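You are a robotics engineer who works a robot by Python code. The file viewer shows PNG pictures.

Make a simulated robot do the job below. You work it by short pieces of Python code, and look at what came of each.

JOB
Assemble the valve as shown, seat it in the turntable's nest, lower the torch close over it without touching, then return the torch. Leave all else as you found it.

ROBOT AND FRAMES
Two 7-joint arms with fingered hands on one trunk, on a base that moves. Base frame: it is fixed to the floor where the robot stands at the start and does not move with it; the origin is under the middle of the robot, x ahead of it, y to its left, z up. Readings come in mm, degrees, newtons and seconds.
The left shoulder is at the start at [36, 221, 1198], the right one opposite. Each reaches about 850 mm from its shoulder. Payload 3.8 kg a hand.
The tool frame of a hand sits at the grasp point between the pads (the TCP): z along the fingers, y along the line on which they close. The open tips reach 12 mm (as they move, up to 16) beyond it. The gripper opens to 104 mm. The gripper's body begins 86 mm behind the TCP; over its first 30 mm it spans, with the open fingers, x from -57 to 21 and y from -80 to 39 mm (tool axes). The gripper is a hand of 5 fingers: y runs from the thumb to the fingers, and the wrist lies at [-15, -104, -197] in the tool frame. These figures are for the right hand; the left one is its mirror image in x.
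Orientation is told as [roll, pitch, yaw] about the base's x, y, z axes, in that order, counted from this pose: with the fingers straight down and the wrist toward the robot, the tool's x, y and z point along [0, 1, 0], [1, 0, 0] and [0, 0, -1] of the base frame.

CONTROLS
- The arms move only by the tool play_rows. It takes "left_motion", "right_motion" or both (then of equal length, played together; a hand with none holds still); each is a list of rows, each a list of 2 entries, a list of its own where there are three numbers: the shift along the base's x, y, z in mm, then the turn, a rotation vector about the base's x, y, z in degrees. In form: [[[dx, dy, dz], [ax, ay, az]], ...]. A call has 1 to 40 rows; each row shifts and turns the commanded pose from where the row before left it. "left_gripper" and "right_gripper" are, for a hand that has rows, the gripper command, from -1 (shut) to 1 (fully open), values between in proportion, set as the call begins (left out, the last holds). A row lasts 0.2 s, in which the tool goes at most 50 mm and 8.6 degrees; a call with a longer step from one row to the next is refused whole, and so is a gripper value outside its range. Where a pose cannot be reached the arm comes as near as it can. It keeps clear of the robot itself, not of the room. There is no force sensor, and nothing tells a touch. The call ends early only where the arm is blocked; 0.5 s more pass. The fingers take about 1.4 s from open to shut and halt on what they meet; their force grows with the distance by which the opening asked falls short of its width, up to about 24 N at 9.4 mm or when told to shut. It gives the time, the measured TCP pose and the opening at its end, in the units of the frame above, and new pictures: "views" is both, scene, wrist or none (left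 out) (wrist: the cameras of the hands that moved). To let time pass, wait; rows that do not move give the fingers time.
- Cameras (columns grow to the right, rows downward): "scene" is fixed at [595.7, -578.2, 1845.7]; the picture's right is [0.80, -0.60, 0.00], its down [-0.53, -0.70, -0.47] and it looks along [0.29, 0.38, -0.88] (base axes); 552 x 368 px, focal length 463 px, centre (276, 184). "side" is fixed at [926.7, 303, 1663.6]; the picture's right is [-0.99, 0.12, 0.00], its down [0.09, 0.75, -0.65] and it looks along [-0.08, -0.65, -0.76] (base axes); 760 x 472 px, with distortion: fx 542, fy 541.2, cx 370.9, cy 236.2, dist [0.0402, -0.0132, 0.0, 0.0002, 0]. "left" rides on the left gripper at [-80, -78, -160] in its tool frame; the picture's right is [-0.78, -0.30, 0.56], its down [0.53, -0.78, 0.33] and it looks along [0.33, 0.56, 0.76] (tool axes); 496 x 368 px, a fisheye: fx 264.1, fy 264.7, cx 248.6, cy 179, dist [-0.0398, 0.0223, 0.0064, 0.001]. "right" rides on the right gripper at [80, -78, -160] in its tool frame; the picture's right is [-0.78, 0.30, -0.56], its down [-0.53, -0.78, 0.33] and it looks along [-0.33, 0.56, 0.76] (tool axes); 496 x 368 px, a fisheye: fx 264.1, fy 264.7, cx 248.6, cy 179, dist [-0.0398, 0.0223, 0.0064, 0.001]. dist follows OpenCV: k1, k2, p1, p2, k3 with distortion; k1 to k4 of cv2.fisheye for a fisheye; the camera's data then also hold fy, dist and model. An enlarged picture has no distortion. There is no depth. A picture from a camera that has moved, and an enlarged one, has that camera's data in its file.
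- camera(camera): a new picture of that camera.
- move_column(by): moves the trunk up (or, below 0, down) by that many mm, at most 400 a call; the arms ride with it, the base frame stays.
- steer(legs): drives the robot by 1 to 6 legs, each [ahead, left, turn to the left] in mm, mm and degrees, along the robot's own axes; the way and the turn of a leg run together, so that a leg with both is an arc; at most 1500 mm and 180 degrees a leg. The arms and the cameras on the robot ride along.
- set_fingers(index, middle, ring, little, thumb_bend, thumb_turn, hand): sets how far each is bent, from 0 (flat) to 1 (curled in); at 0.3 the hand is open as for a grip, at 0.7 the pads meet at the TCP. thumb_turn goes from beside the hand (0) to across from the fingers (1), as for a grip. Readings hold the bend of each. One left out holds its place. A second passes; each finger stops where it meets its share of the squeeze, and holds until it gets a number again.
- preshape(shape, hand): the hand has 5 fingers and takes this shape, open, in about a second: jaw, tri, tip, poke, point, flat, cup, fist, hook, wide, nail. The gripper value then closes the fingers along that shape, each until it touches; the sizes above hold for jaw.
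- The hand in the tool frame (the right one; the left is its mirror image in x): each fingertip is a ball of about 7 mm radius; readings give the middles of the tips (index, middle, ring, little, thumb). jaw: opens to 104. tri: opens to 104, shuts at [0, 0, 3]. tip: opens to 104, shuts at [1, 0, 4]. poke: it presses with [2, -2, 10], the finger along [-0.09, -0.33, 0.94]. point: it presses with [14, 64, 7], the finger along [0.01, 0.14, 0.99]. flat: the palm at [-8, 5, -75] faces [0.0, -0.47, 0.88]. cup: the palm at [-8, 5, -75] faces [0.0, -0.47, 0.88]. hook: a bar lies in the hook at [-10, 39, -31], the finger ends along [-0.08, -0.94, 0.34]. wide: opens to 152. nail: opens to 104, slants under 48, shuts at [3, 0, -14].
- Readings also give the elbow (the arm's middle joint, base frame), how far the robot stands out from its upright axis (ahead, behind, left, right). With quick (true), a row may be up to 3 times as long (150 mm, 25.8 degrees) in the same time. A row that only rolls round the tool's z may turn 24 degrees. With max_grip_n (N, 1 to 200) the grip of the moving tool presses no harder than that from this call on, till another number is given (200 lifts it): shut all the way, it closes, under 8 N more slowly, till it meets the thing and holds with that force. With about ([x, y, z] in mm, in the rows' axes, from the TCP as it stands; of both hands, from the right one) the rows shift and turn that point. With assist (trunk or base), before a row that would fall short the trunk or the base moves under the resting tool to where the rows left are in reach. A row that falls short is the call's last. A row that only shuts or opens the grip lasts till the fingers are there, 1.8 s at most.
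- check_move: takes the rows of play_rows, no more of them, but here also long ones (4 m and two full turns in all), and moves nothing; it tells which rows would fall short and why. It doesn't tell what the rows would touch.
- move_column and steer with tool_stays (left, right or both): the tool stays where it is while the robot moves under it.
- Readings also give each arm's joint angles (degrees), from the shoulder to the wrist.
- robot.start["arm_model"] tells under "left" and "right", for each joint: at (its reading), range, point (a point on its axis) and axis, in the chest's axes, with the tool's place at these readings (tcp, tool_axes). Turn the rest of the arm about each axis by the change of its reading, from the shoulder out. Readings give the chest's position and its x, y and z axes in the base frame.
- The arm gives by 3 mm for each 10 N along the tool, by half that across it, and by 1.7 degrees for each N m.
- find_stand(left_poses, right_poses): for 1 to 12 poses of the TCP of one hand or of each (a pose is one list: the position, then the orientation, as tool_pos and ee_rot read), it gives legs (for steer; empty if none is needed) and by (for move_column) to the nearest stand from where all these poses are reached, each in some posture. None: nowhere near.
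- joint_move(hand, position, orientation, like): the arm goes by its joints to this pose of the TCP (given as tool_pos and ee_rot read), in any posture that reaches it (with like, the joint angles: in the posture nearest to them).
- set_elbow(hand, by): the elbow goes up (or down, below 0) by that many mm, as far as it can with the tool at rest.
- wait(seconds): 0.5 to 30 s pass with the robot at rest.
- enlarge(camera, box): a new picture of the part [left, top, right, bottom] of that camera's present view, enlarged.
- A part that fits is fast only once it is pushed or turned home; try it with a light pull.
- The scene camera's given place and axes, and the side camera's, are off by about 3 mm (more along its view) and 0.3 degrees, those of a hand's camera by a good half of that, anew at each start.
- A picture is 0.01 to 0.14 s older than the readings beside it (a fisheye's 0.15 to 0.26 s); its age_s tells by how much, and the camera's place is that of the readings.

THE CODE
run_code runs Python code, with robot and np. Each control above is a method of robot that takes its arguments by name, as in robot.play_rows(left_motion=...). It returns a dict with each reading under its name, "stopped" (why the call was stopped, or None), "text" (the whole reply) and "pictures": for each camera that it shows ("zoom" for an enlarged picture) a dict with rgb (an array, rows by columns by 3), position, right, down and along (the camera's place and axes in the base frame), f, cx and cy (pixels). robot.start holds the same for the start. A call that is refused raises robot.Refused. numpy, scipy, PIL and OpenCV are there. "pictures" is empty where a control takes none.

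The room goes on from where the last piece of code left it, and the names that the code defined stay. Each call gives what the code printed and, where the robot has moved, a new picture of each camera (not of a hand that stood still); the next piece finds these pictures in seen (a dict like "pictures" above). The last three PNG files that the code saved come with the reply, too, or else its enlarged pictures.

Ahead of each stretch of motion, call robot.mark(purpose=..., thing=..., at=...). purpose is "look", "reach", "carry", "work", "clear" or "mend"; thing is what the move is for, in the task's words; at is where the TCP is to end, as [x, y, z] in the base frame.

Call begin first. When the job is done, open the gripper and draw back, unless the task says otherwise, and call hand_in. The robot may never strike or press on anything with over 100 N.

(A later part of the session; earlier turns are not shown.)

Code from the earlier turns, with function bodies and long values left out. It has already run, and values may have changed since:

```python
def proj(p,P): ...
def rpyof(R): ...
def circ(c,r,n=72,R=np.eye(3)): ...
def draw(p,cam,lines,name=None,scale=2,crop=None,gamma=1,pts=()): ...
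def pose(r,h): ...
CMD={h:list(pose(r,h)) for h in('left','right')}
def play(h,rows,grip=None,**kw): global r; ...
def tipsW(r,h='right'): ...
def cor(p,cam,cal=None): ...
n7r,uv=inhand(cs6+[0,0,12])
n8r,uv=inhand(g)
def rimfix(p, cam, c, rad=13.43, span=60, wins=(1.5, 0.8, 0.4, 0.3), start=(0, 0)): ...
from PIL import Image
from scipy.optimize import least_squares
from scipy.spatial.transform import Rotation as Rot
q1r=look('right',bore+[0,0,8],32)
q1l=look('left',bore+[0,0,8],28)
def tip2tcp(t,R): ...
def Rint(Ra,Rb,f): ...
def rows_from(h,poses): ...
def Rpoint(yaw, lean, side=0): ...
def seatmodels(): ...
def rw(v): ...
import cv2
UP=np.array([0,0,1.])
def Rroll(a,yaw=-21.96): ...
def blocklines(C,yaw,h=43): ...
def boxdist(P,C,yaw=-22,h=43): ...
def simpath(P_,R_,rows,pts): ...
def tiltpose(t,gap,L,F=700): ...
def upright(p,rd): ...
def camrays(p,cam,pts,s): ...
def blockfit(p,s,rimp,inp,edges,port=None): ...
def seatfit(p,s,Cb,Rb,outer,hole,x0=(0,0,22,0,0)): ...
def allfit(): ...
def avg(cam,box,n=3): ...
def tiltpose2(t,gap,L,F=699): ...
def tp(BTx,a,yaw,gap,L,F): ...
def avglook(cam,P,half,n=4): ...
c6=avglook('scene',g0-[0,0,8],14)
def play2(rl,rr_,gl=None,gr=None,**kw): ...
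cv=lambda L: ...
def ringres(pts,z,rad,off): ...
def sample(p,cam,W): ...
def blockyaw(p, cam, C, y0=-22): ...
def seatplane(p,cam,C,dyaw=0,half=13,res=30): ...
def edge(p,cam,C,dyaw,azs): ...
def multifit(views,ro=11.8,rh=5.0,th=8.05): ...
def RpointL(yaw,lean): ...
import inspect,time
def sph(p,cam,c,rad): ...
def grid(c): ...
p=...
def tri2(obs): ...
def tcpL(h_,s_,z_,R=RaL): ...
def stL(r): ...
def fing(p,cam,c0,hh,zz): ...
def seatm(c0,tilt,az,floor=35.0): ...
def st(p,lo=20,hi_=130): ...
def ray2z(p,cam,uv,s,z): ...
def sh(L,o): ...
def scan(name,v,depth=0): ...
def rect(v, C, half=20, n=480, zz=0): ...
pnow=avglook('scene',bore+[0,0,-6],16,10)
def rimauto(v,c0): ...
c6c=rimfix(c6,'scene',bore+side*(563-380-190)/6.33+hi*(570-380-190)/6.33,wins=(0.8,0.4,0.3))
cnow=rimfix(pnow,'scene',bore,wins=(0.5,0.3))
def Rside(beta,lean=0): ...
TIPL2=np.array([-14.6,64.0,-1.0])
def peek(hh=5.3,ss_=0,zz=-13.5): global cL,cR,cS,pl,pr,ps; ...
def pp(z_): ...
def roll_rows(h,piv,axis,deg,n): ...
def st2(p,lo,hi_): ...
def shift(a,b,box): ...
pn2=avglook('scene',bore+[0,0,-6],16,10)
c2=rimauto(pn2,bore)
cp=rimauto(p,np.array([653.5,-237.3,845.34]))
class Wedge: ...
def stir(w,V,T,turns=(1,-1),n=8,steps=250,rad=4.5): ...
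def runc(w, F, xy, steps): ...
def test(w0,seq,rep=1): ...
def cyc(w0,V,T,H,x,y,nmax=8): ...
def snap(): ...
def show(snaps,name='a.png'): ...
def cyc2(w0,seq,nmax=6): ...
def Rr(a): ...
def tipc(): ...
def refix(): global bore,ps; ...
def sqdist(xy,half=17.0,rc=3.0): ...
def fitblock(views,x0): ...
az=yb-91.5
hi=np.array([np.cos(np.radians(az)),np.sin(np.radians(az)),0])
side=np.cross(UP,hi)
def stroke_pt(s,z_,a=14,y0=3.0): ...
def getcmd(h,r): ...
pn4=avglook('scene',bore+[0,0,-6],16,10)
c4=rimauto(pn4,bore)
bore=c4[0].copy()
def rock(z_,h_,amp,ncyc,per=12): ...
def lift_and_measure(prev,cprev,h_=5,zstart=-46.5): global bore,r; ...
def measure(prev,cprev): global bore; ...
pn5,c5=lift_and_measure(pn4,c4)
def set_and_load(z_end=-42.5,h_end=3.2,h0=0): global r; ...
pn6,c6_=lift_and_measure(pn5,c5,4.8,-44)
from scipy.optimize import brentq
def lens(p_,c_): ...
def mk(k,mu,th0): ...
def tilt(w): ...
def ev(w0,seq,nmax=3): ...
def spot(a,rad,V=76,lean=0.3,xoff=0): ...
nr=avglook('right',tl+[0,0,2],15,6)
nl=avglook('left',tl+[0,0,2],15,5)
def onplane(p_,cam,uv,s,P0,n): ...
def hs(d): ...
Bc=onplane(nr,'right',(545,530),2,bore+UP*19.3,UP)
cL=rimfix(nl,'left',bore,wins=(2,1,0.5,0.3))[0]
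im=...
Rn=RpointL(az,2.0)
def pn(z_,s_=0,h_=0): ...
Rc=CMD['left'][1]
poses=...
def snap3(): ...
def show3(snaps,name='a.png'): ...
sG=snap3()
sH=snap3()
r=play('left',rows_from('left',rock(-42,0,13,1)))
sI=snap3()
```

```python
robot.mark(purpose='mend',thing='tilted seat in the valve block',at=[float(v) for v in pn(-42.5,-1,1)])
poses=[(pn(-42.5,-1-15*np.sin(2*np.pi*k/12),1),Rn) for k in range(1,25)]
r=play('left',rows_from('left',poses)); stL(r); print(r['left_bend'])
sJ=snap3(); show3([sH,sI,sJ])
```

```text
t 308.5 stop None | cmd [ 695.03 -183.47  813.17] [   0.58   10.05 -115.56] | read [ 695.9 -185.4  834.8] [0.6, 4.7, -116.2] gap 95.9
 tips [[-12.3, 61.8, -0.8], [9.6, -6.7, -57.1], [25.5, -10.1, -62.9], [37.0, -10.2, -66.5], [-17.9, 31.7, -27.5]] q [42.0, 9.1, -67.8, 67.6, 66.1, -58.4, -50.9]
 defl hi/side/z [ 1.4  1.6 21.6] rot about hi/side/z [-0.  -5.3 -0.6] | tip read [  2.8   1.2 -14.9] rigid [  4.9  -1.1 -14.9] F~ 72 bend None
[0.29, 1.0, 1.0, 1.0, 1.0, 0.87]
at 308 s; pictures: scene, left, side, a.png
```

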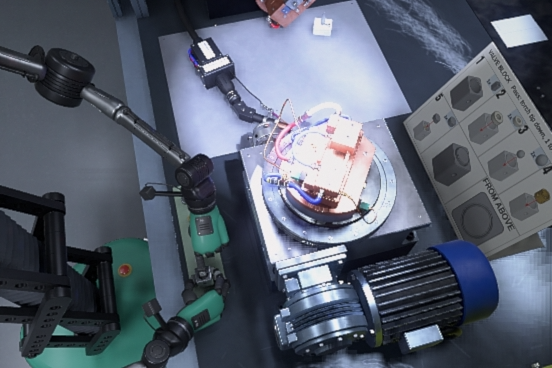

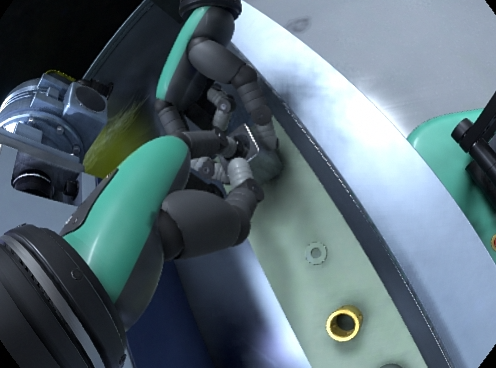

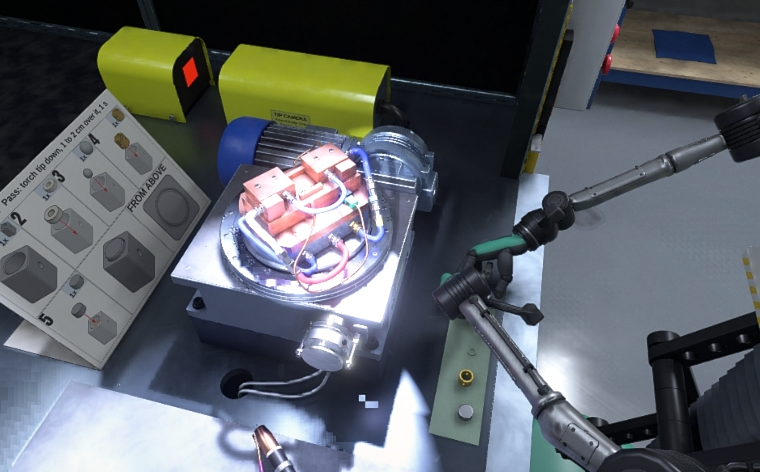

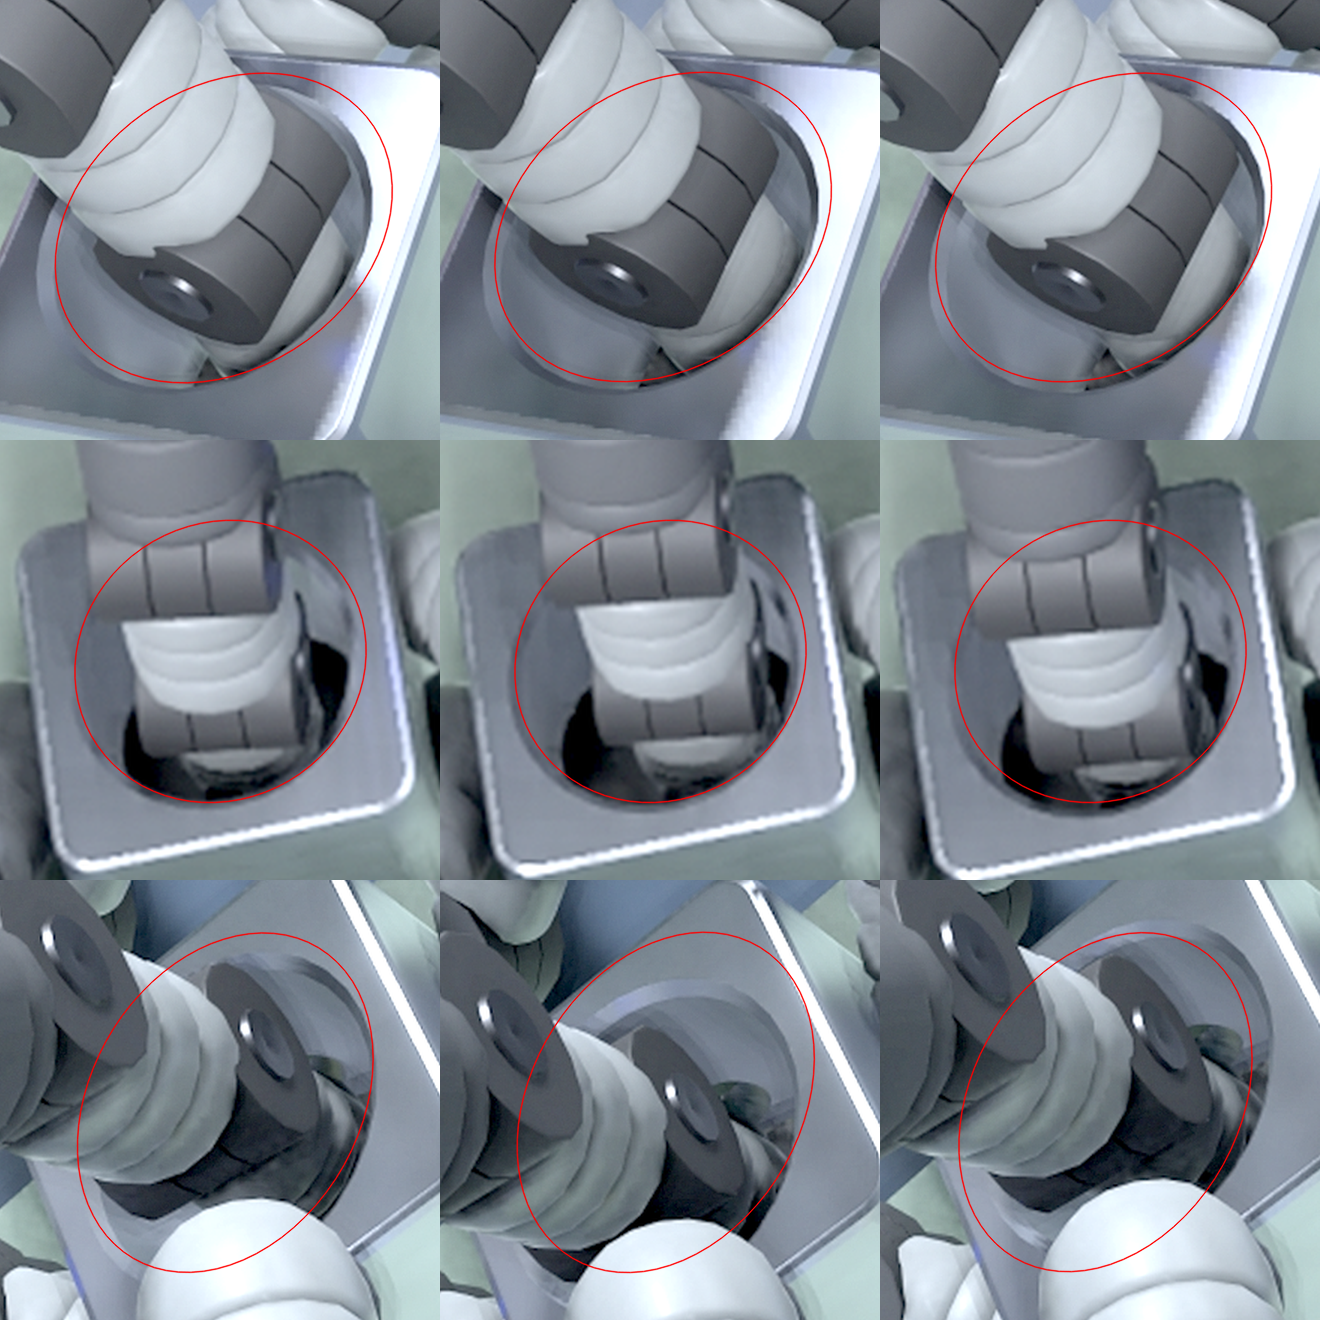

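```python
def rimbest(p_,cam,c0,span=60,rng=3.1):
    best=None
    for dx in np.arange(-rng,rng+.1,1.55):
        for dy in np.arange(-rng,rng+.1,1.55):
            try: c,e=rimfix(p_,cam,c0+[dx,dy,0],span=span,wins=(0.9,0.4,0.3))
            except Exception: continue
            if best is None or e<best[1]: best=(c,e)
    return best
def discpos(sn,guess):
    obs=[]
    for key,cam,sc,g in(('r','right',1.3,guess[0]),('l','left',1.5,guess[1])):
        p_=sn[key]; hw=220; W=int(496*sc); u,v=(proj(cor(p_,cam),[bore])[0]*sc).astype(int); u=min(max(u,hw),W-hw); v=min(max(v,hw),W-hw)
        uv=np.array([u-hw+g[0],v-hw+g[1]],float)/sc
        gray=cv2.cvtColor(p_['rgb'],cv2.COLOR_RGB2GRAY).astype(np.float32)
        if key not in TPL: TPL[key]=cv2.getRectSubPix(gray,(61,61) if key=='r' else (45,61),tuple(uv))
        else:
            h_,w_=TPL[key].shape; S_=cv2.getRectSubPix(gray,(w_+20,h_+20),tuple(uv)); m=cv2.matchTemplate(S_,TPL[key],cv2.TM_CCOEFF_NORMED); j,i=np.unravel_index(m.argmax(),m.shape)
            sub=lambda a,b,c:0.5*(a-c)/(a-2*b+c)
            if 0<i<20 and 0<j<20: uv=uv+[i-10+sub(m[j,i-1],m[j,i],m[j,i+1]),j-10+sub(m[j-1,i],m[j,i],m[j+1,i])]
        c,e=rimbest(p_,cam,bore,span=45); obs.append((p_,cam,tuple(uv),1,c-bore)); print(cam,hs(c-bore),round(e,3),end='; ')
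    X,e=tri2(obs); print('-> disc',np.round([(X-bore)@hi,(X-bore)@side,(X-bore)[2]],2),e); return X
TPL={}
for sn,g in((sH,((176,295),(265,163))),(sG,((196,282),(277,158))),(sI,((172,284),(251,226))),(sJ,((188,289),(278,157)))): discpos(sn,g)
```

```text
right [ 0.  -3.8  0. ] 0.045; left [-1.7  0.4  0. ] 0.01; -> disc [ 1.07 -5.69  3.38] [1.1, 1.1]
right [2.1 1.5 0. ] 0.034; left [-2.5 -0.6  0. ] 0.019; -> disc [ 0.35 -7.99  4.38] [0.69, 0.69]
right [-0.5 -0.8  0. ] 0.025; left [-2.4  2.5  0. ] 0.014; -> disc [-0.8  -5.21  1.25] [0.21, 0.21]
right [-1.8 -1.9  0. ] 0.032; left [-0.2 -1.9  0. ] 0.017; -> disc [ 1.61 -4.33  0.3 ] [0.23, 0.23]
at 308 s; pictures: none, as the robot has not moved
```

```python
def lift2(z0,s0=0,h0=0):
    global r
    poses=[(pn(z_,s0*f,h0*f),Rn) for z_,f in((z0+5,0.9),(-31,0.6),(-22,0.3),(-15,0))]+[(tcpL(*a,Rn),Rn) for a in((3.4,0.3,-9),(2.5,0.3,0),(0.5,0.3,9),(-4,0.3,17),(-6.5,0.3,20))]
    robot.mark(purpose='mend',thing='tilted seat in the valve block',at=[float(v) for v in poses[-1][0]])
    r=play('left',rows_from('left',poses)); stL(r)
lift2(-42.5,-1,1)
pn7,c7=measure(pn6,c6_)
def lens2(p_,c_):
    va,_,_,im=lens(p_,c_); d=im[...,2]-im[...,0]; lum=im.mean(2); tops=[];bots=[]; xs=np.arange(215,300,6)
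    def pk(y,a,b):
        i=a+np.argmax(y[a:b]); return i+0.5*(y[i-1]-y[i+1])/(y[i-1]-2*y[i]+y[i+1])
    for x_ in xs:
        tops.append(pk(np.gradient(lum[:,x_-3:x_+4].mean(1)),305,355)); bots.append(pk(-np.gradient(d[:,x_-3:x_+4].mean(1)),360,420))
    def par(y):
        s=least_squares(lambda q:q[0]+q[2]*(xs-q[1])**2-y,[np.median(y),257,0.005*(1 if np.median(y)<358 else -1)],loss='soft_l1'); return s.x
    t_=least_squares(lambda q:q[0]+0.0042*(xs-q[1])**2-np.array(tops),[330,257],loss='soft_l1').x; b_=least_squares(lambda q:q[0]-0.0042*(xs-q[1])**2-np.array(bots),[390,257],loss='soft_l1').x
    hgt=(b_[0]-t_[0])/20*np.cos(np.radians(va))*1.025
    al=brentq(lambda a:10*np.cos(np.radians(a))-7.6*np.sin(np.radians(a))-hgt,0,70)
    return round(al-va+0.6,2),round(t_[0]/20-9,2),round(b_[0]/20-9,2),round((t_[1]+b_[1])/40-13,2)
for nm,p_,c_ in(('c6',c6,c6c),('p',p,cp),('pnow',pnow,cnow),('pn2',pn2,c2),('pn4',pn4,c4),('pn5',pn5,c5),('pn6',pn6,c6_),('pn7',pn7,c7)): print(nm,lens2(p_,c_[0]))
```

```text
t 310.7 stop None | cmd [ 701.23 -175.85  875.67] [   0.58   10.05 -115.56] | read [ 700.6 -175.5  875.3] [0.7, 10.0, -115.5] gap 0.0
 tips [[-14.0, 62.6, 0.1], [9.6, -6.7, -57.1], [25.5, -10.1, -62.9], [37.0, -10.2, -66.5], [-17.9, 31.7, -27.5]] q [46.2, 12.3, -69.6, 76.8, 62.9, -65.5, -40.6]
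 defl hi/side/z [-0.  -0.7 -0.4] rot about hi/side/z [ 0.1 -0.   0. ] | tip read [-8.1  0.3 18.8] rigid [-6.5 -0.4 19.7] F~ -1 bend None
(array([ 656.76, -232.91,  845.34]), np.float64(0.012222232753403013)) 0.9965496340547826 -0.5895076569756372
c6 (np.float64(24.96), np.float64(8.02), np.float64(10.08), np.float64(0.5))
p (np.float64(22.42), np.float64(7.69), np.float64(10.35), np.float64(0.21))
pnow (np.float64(22.42), np.float64(7.9), np.float64(10.53), np.float64(0.43))
pn2 (np.float64(22.05), np.float64(7.88), np.float64(10.6), np.float64(0.71))
pn4 (np.float64(22.37), np.float64(8.03), np.float64(10.64), np.float64(0.56))
pn5 (np.float64(21.95), np.float64(8.09), np.float64(10.79), np.float64(0.27))
pn6 (np.float64(21.3), np.float64(7.84), np.float64(10.69), np.float64(0.04))
pn7 (np.float64(21.73), np.float64(7.95), np.float64(10.71), np.float64(0.11))
at 311 s; pictures: scene, left, side, a.png
```

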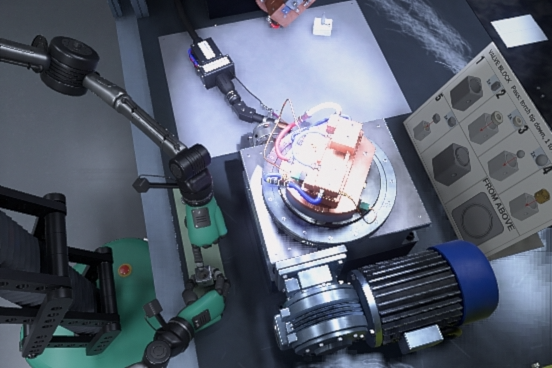

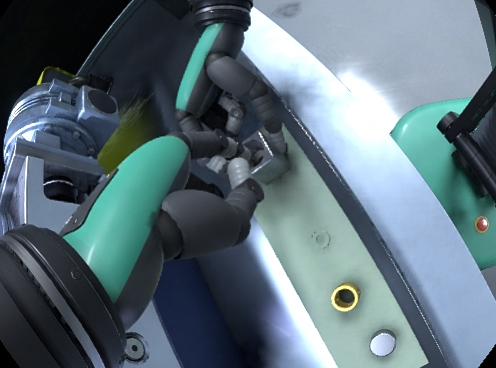

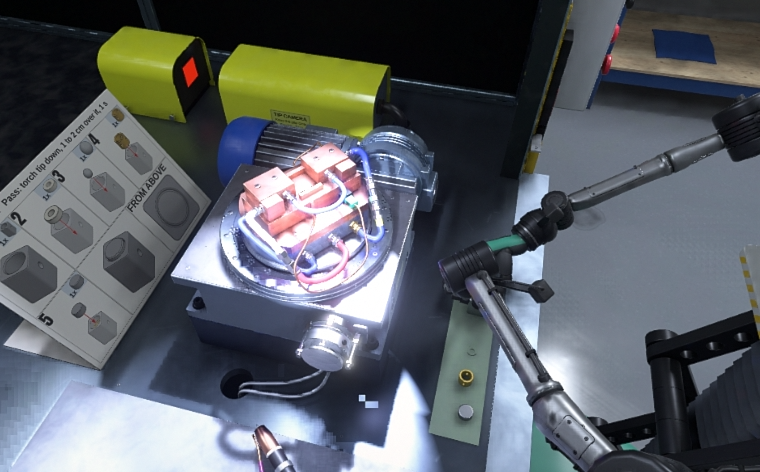

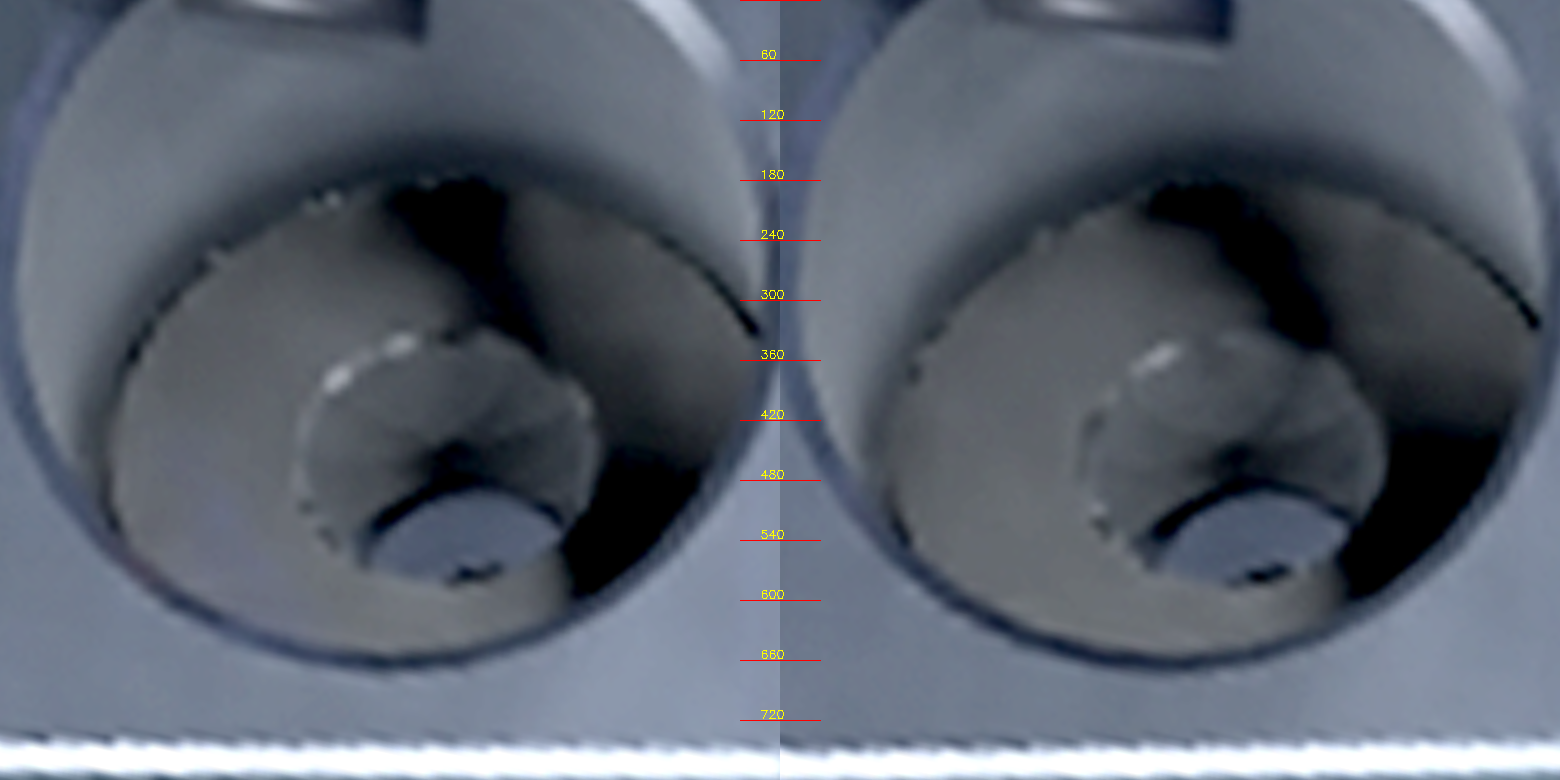

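```python
def history(k,mu,th0):
    w=mk(k,mu,th0); out=[]; sc=max(1,k/600); U=lambda:w.run2((0,0,-0.5),(0,0),int(120*sc))
    w.run((8,0,-50),(0.5,0),int(700*sc)); U(); out.append(tilt(w))
    w.run((25,0,-50),(3.5,0),int(700*sc)); U(); out.append(tilt(w))
    w.run2((22,0,-14),(3,0),int(300*sc)); U(); stir(w,32,20,steps=int(130*sc),rad=4.8); U(); out.append(tilt(w))
    w.run((22,0,-76),(8.5,0),int(800*sc)); U(); out.append(tilt(w))
    w.run((15,20,-80),(7.3,1),int(700*sc)); U(); out.append(tilt(w))
    for i in range(2):
        for sg in(1,-1): w.run2((20,9*sg,-70),(7.5,3.5*sg),int(300*sc))
    U(); out.append(tilt(w)); return w,np.round(out,1)
t_=time.time()
for mu in(1.0,1.3,1.6):
    for k in(60,150,400):
        w,o_=history(k,mu,28); print(mu,k,o_,w.st(),round(time.time()-t_))
```

```text
1.0 60 [25.2 22.9 20.8  8.5  8.5  6.6] 6.6/+2.8 gap -0.07 N 11 1
1.0 150 [26.9 26.2 25.4  8.5  8.6  7.9] 7.9/+3.1 gap -0.03 N 15 2
1.0 400 [27.6 27.4 27.  25.9 25.8 24.5] 24.5/-1.5 gap -0.06 N 43 3
1.3 60 [25.7 24.4 22.8  8.6  8.7  6.6] 6.6/+3.0 gap -0.07 N 4 4
1.3 150 [27.1 26.7 25.9 24.4 23.7 23. ] 23.0/-3.0 gap -0.08 N 30 5
1.3 400 [27.7 27.5 27.2 26.9 26.7 26.6] 26.6/-3.4 gap -0.04 N 29 7
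1.6 60 [26.1 25.4 23.9 21.8 19.2  7.8] 7.8/+6.2 gap +0.02 N 15 9
1.6 150 [27.2 27.1 26.2 25.9 25.2 24.7] 24.7/-2.1 gap -0.06 N 24 11
1.6 400 [27.7 27.7 27.2 27.1 27.  26.9] 26.9/-3.1 gap -0.03 N 23 12
at 311 s; pictures: none, as the robot has not moved
```

```python
import inspect, time
pics=[k for k,v in globals().items() if isinstance(v,dict) and 'rgb' in v]
print(pics)
import linecache
ks=sorted([k for k in linecache.cache if k.startswith('code') or 'code' in k[:8]],key=lambda s:int(''.join(c for c in s if c.isdigit()) or 0))
print(len(ks),ks[:3],ks[-3:])
a=avglook('scene',bore+[0,0,-15],45,6); 
b=robot.camera(camera='right')['pictures']['right']
c=robot.camera(camera='left')['pictures']['left']
Image.fromarray(a['rgb']).save('a.png')
Image.fromarray(np.hstack([b['rgb'],c['rgb']])).resize((1984,736)).save('b.png')
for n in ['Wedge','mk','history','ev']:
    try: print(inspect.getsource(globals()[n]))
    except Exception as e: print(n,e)
```

```text
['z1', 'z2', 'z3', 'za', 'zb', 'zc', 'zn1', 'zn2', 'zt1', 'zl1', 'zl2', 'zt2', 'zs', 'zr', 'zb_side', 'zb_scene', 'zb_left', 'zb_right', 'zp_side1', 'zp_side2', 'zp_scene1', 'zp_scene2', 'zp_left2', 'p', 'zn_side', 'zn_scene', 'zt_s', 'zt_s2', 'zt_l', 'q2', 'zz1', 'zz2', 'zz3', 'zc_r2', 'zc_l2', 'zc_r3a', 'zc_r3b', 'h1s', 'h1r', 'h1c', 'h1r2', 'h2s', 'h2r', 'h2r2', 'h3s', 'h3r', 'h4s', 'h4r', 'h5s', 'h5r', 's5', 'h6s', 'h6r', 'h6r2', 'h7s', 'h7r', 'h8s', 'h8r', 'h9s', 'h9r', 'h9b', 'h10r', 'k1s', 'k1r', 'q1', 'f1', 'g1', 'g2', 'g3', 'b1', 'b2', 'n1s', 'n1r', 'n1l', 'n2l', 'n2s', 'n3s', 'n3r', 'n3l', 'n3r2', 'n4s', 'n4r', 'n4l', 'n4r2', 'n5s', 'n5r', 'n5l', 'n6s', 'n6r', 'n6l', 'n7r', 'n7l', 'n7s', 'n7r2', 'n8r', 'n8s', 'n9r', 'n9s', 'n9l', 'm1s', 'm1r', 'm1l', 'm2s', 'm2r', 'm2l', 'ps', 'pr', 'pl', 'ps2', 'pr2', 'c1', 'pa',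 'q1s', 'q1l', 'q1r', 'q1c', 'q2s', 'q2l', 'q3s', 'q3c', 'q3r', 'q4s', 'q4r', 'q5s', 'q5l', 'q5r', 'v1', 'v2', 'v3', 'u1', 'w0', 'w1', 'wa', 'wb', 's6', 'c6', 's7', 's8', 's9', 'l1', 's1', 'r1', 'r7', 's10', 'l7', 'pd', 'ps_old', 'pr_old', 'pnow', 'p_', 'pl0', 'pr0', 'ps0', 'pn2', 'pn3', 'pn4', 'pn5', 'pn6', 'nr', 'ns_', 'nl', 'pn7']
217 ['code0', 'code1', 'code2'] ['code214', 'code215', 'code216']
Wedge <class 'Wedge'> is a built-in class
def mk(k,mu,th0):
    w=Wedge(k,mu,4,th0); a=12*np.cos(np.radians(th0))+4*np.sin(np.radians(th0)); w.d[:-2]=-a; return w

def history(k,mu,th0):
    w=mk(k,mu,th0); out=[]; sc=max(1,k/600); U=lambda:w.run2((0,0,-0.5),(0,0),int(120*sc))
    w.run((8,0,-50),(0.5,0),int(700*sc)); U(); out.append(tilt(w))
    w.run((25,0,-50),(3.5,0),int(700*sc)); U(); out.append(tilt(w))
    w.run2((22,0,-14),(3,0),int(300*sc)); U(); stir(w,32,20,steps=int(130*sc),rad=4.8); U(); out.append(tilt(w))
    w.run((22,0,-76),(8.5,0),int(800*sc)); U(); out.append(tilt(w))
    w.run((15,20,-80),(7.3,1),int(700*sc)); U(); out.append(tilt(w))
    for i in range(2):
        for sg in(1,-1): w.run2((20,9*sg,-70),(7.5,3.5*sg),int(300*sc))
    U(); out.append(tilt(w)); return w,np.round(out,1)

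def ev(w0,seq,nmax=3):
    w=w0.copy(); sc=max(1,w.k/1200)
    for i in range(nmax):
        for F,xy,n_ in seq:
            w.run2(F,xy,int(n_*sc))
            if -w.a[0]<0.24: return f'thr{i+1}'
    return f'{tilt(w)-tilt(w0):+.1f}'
at 311 s; pictures: a.png, b.png
```

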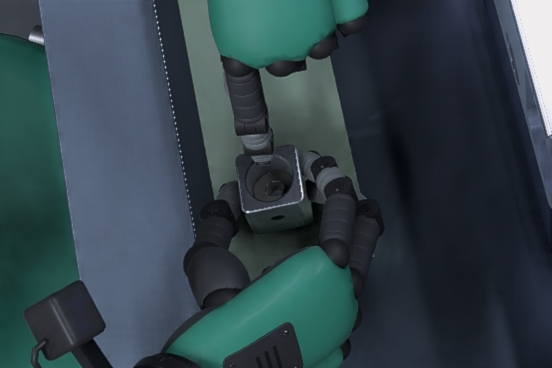

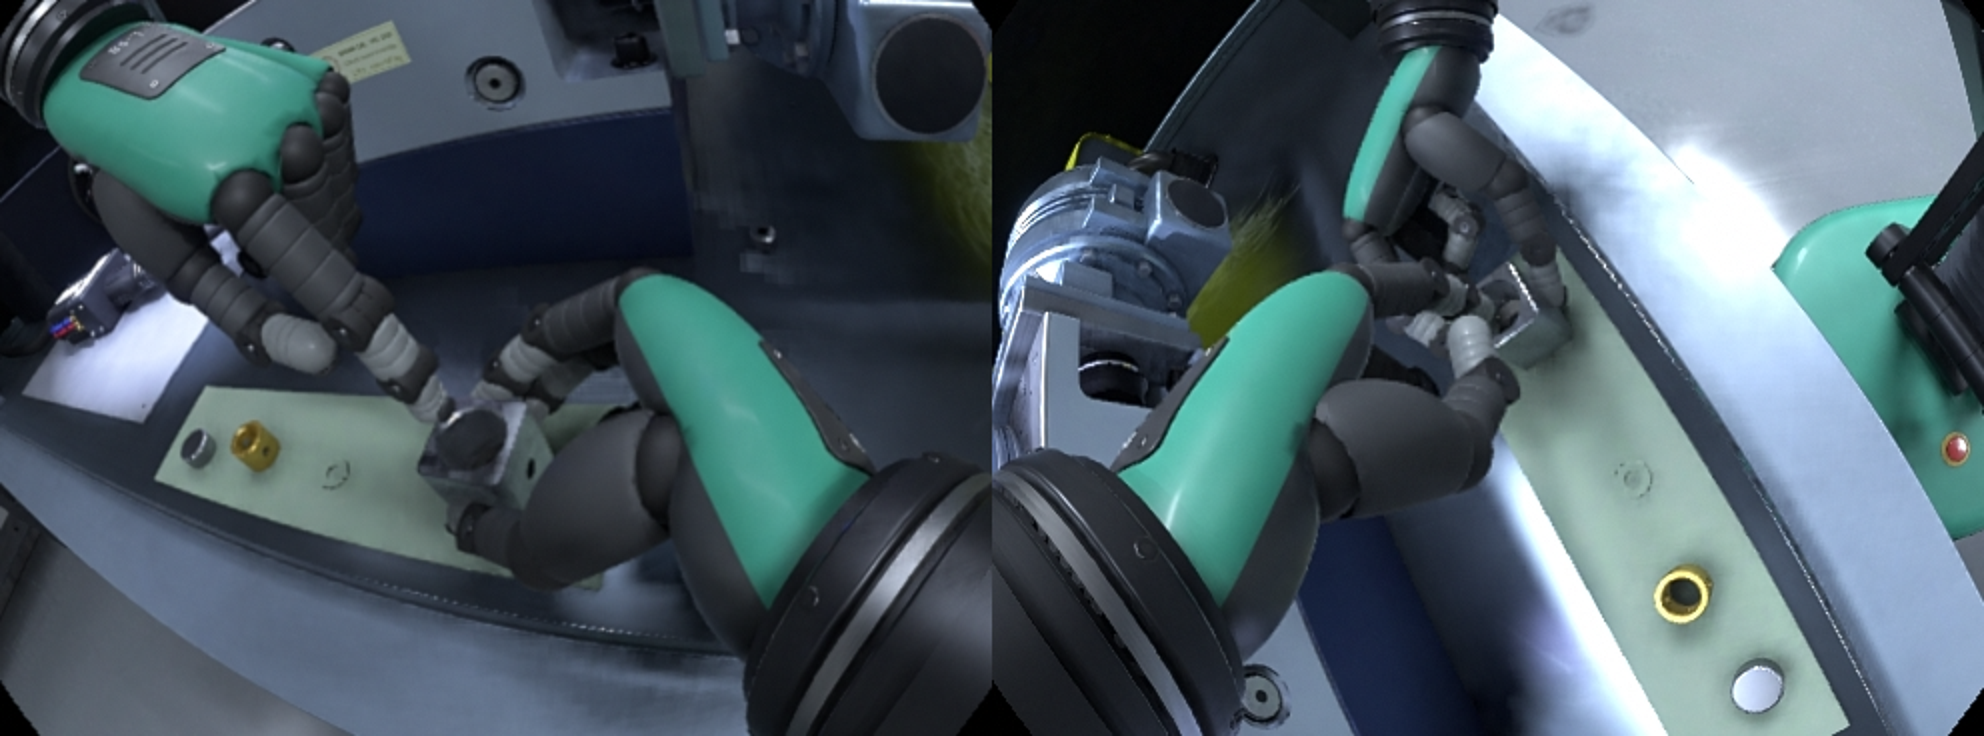

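```python
for nm in ['m1r','m2r','n9r']:
    p=globals()[nm]; Rc_=np.array([p['right'],p['down'],p['along']]).T
    print(nm,np.round(p['position'],1),np.round(p['along'],2))
for lean in (14,18,22):
    Rl_=RpointL(az,lean); t=np.tan(np.radians(lean))
    poses=[(tcpL(-4.5+t*(z_+13.5),0.3,z_,Rl_),Rl_) for z_ in (18,0,-13.5,-30,-45)]
    o=robot.check_move(left_motion=rows_from('left',poses)); print(lean,rpyof(Rl_),o['text'][:400])
print(r['left_joint angles'],r['left_elbow'] if 'left_elbow' in r else None)
```

```text
m1r [ 577.7 -141.   988.5] [ 0.55 -0.45 -0.71]
m2r [ 577.4 -141.1  988.9] [ 0.55 -0.45 -0.71]
n9r [ 577.8 -141.4  990.3] [ 0.55 -0.45 -0.71]
14 [   0.59   22.05 -115.56] every row is in reach
left fingertips at the last pose, as now bent (base frame): [[663.0, -221.0, 800.0], [703.0, -192.0, 880.0], [717.0, -198.0, 886.0], [727.0, -204.0, 890.0], [668.0, -201.0, 837.0]]
18 [   0.59   26.05 -115.56] every row is in reach
left fingertips at the last pose, as now bent (base frame): [[664.0, -219.0, 800.0], [702.0, -195.0, 882.0], [715.0, -201.0, 889.0], [725.0, -208.0, 893.0], [668.0, -202.0, 839.0]]
22 [   0.6    30.05 -115.55] every row is in reach
left fingertips at the last pose, as now bent (base frame): [[665.0, -216.0, 800.0], [700.0, -198.0, 885.0], [713.0, -204.0, 892.0], [723.0, -211.0, 895.0], [667.0, -202.0, 840.0]]
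[46.2, 12.3, -69.6, 76.8, 62.9, -65.5, -40.6] [663.7, 198.9, 1125.1]
at 311 s; pictures: scene, side
```

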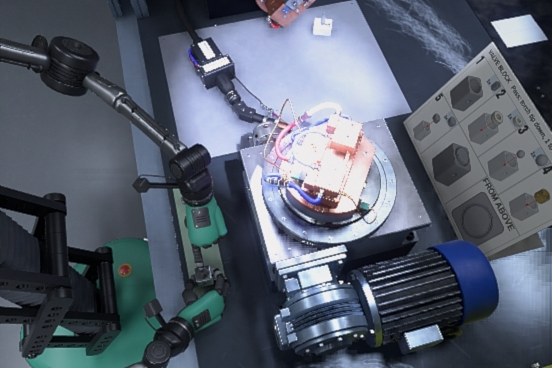

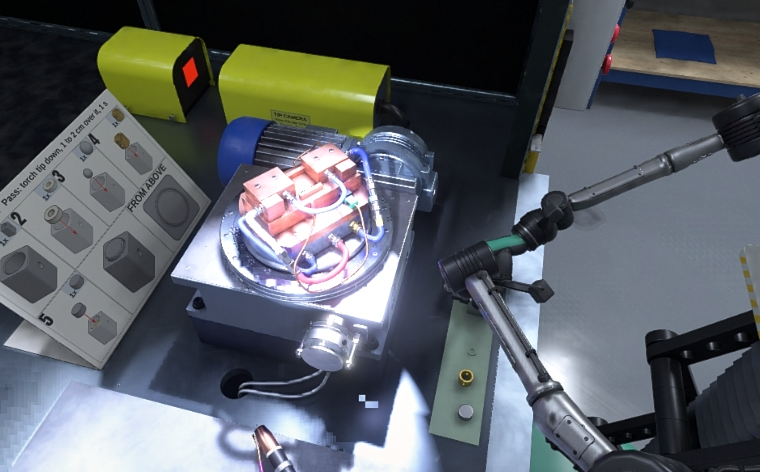

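```python
LEAN=20; Rlo=RpointL(az,LEAN); TL=np.tan(np.radians(LEAN))
AXL=(-hi*np.sin(np.radians(LEAN))-UP*np.cos(np.radians(LEAN)))
def plo(d,h_=0,s_=0):   # d = travel along the finger past first touch
    return bore+hi*(-4.3+h_)+side*(0.3+s_)+UP*(-13.5)+AXL*d-Rlo@TIPL2
def stL2(r):
    P,R=pose(r,'left'); d=P-CMD['left'][0]; w=np.degrees(Rot.from_matrix(R@CMD['left'][1].T).as_rotvec())
    t=tipsW(r,'left')[0]-bore; tm=P+R@TIPL2-bore
    print(' defl hi/side/z',np.round([d@hi,d@side,d[2]],1),'rot',np.round([w@hi,w@side,w[2]],1),'| tip read',np.round([t@hi,t@side,t[2]],1),'rigid',np.round([tm@hi,tm@side,tm[2]],1),'F~',round(-(d@AXL)/0.3),'bend',r['left_bend'])
t0=tipc(); print(t0)
poses=[]
for f in (0.2,0.45,0.75,1.0):
    Rf=Rint(Rn,Rlo,f); tt=t0+(np.array([-4.3+TL*27.5,0.3,14])-t0)*f
    poses.append((tcpL(*tt,Rf),Rf))
poses+=[(plo(d),Rlo) for d in (-21,-13,-6,-2,1.5,5)]
robot.mark(purpose='mend',thing='tilted seat in the valve block',at=[float(v) for v in poses[-1][0]])
r=play('left',rows_from('left',poses)); stL2(r)
pr=avglook('right',bore,24,3); ps=avglook('scene',bore,24,4)
cS=rimfix(ps,'scene',bore)[0]; cR=rimfix(pr,'right',bore)[0]; print(cS,cR)
draw(pr,'right',fing(pr,'right',cR,-4.3,-13.5),'a.png',scale=2.2,gamma=0.55,crop=(150,150,1050,1050))
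draw(ps,'scene',fing(ps,'scene',cS,-4.3,-13.5),'b.png',scale=4,gamma=0.55,crop=(750,450,1450,1100))
```

```text
[-7.5   0.89 20.  ]
t 313.1 stop None | cmd [ 697.34 -182.6   856.49] [   0.59   28.05 -115.55] | read [ 695.8 -183.1  856.9] [0.6, 27.8, -115.3] gap 0.0
 tips [[-14.0, 62.6, 0.1], [9.6, -6.7, -57.1], [25.5, -10.1, -62.9], [37.0, -10.2, -66.5], [-17.9, 31.7, -27.5]] q [51.4, -0.5, -77.5, 63.2, 54.1, -74.5, -33.1]
 defl hi/side/z [ 1.1 -1.2  0.4] rot [ 0.  -0.2  0.3] | tip read [ -6.5  -0.  -17.9] rigid [ -4.7  -0.6 -17.5] F~ 3 bend [0.28, 1.0, 1.0, 1.0, 1.0, 0.87]
[ 656.76 -232.73  845.34] [ 655.9  -232.34  845.34]
at 313 s; pictures: scene, left, side, a.png, b.png
```

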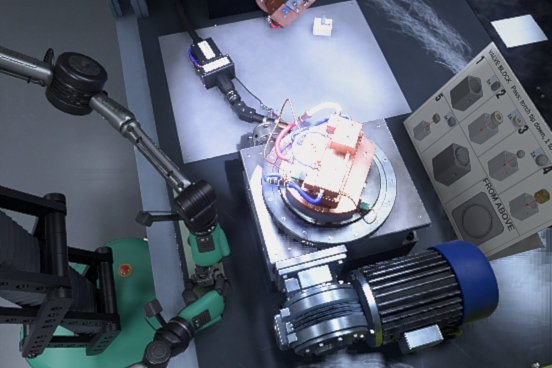

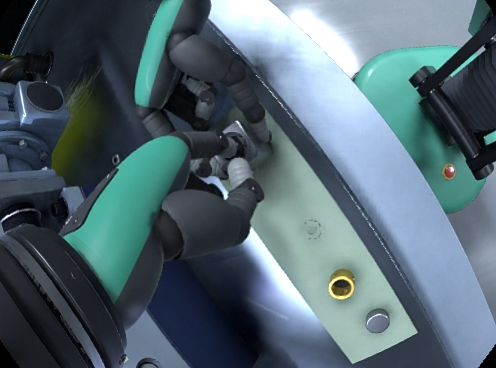

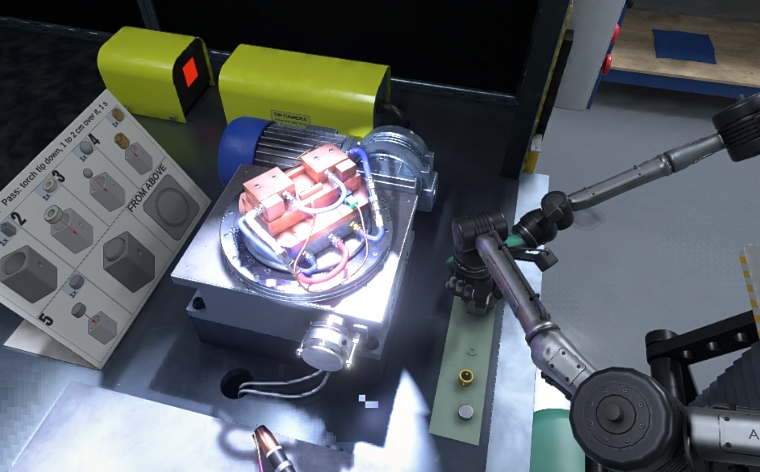

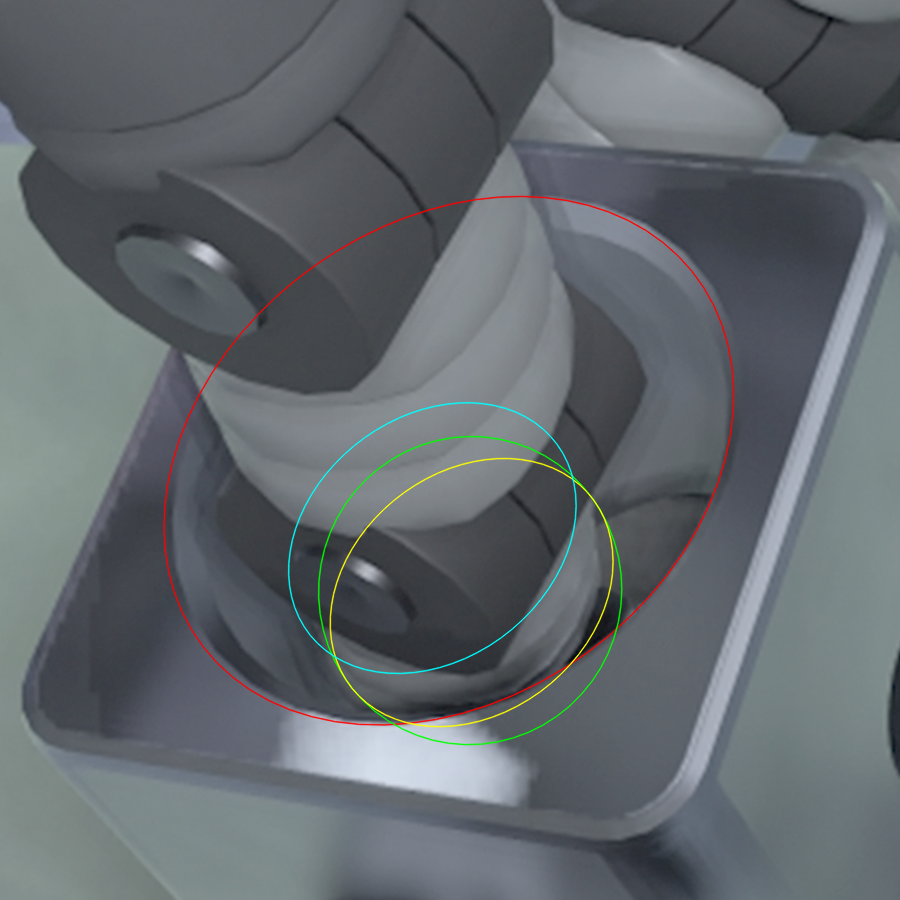

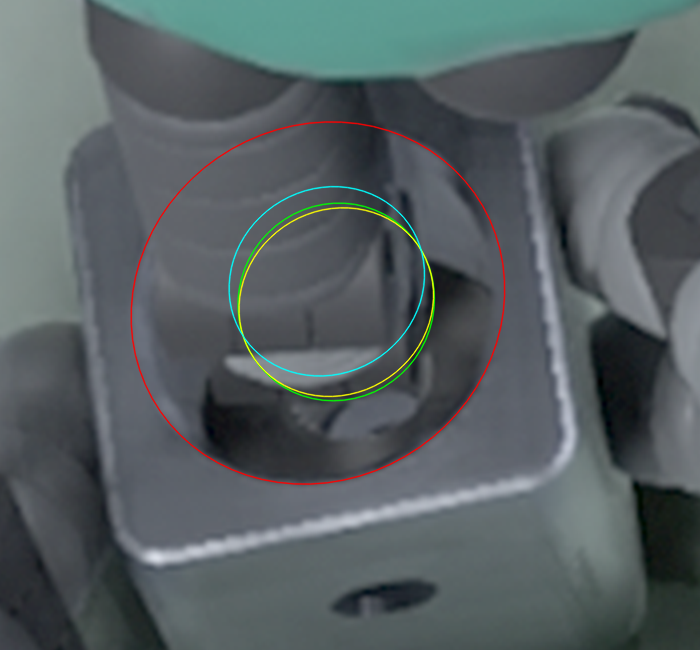

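```python
tl=tipsW(r,'left'); tr=tipsW(r,'right'); print(tl,tr)
a=avglook('right',tl[4],16,3); b=avglook('scene',tr[0],16,6); c=avglook('left',tr[4],16,3); d=avglook('right',tr[0],16,3)
def g(p,s=(700,520)): 
    im=(np.clip(p['rgb']/200.,0,1)**0.6*255).astype(np.uint8); return cv2.resize(im,s,interpolation=cv2.INTER_CUBIC)
Image.fromarray(np.vstack([np.hstack([g(a),g(b)]),np.hstack([g(c),g(d)])])).save('a.png')
Image.fromarray(np.vstack([np.hstack([g(n7r),g(n8r)]),np.hstack([g(q1r),g(q1l)])])).save('b.png')
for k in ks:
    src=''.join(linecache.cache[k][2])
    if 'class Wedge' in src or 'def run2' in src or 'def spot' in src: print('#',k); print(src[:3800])
```

```text
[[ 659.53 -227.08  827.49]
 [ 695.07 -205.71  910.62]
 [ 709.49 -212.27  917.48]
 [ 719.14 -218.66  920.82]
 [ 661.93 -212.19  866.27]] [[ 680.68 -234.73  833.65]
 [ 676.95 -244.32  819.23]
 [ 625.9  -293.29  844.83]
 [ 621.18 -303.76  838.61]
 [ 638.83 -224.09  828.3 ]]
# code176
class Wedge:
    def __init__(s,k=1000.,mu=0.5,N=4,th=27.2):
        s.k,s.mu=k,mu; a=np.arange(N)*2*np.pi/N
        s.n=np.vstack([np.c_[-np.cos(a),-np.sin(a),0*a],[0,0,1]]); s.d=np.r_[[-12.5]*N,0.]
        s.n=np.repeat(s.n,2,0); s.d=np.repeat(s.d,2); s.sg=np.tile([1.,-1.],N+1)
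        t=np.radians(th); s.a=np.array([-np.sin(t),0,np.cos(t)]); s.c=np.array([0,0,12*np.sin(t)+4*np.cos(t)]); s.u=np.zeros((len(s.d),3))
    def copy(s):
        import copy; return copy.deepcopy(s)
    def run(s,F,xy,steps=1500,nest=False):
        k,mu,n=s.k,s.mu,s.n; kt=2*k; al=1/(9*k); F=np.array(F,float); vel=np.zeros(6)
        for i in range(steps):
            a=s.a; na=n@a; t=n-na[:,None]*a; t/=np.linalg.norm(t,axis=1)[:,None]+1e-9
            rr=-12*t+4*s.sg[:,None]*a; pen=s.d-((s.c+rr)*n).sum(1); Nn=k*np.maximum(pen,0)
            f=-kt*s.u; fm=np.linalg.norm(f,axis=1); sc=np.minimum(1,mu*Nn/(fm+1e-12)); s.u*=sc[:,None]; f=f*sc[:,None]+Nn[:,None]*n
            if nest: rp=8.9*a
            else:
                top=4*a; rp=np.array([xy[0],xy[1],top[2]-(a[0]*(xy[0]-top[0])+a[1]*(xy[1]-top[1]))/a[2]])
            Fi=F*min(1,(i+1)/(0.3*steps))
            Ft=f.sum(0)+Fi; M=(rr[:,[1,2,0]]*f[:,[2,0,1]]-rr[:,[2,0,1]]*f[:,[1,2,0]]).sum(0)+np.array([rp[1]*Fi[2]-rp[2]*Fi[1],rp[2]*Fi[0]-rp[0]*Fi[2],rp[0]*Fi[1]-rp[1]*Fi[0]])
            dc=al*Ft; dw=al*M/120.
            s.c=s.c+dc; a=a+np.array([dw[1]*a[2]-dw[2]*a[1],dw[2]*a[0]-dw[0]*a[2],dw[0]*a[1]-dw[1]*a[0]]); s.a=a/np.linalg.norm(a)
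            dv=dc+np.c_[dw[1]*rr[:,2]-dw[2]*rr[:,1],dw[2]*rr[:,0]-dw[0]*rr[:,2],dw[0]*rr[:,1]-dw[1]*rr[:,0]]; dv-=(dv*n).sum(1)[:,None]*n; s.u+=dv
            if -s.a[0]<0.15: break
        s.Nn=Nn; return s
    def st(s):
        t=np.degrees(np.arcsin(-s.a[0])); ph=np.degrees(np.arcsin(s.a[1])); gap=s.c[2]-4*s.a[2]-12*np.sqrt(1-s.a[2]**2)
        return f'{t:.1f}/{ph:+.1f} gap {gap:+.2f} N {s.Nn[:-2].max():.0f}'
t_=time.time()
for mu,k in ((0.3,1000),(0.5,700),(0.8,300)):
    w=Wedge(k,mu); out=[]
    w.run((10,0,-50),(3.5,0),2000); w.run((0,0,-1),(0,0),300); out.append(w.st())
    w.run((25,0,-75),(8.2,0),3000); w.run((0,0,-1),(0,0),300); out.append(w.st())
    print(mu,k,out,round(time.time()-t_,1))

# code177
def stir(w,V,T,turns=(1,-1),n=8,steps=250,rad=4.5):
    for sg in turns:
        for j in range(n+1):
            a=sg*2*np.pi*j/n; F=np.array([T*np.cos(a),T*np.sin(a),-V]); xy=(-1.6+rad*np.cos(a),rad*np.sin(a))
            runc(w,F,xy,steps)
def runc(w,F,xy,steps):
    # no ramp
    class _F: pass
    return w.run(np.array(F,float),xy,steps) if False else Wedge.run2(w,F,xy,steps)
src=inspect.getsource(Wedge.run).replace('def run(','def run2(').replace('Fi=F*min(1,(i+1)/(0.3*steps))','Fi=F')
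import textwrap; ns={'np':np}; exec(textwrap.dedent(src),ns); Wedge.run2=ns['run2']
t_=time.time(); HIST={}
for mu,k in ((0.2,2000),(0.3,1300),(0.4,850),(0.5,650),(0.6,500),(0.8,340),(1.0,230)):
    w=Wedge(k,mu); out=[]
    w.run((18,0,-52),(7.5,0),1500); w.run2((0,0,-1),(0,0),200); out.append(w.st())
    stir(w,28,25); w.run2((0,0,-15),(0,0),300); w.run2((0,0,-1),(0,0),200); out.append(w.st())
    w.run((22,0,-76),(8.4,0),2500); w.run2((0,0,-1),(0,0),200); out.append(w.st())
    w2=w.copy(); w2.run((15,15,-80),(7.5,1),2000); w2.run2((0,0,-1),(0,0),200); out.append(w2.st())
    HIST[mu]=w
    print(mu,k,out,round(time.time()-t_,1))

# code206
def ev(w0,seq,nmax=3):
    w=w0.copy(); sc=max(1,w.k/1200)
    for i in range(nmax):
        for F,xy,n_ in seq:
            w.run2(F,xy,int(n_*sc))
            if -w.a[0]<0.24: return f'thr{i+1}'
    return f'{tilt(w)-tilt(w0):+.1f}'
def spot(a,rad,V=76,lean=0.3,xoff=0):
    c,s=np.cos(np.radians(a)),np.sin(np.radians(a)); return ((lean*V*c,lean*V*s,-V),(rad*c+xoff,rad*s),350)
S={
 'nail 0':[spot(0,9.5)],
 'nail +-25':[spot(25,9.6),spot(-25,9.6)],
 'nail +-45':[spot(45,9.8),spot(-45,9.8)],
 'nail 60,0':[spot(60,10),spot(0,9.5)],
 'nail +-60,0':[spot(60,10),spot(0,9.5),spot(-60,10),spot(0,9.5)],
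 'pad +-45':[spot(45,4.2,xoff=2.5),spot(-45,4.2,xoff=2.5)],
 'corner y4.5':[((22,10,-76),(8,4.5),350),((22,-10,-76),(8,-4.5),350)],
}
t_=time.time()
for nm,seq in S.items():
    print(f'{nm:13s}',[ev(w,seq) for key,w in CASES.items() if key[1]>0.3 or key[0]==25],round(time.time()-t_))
at 313 s; pictures: a.png, b.png
```

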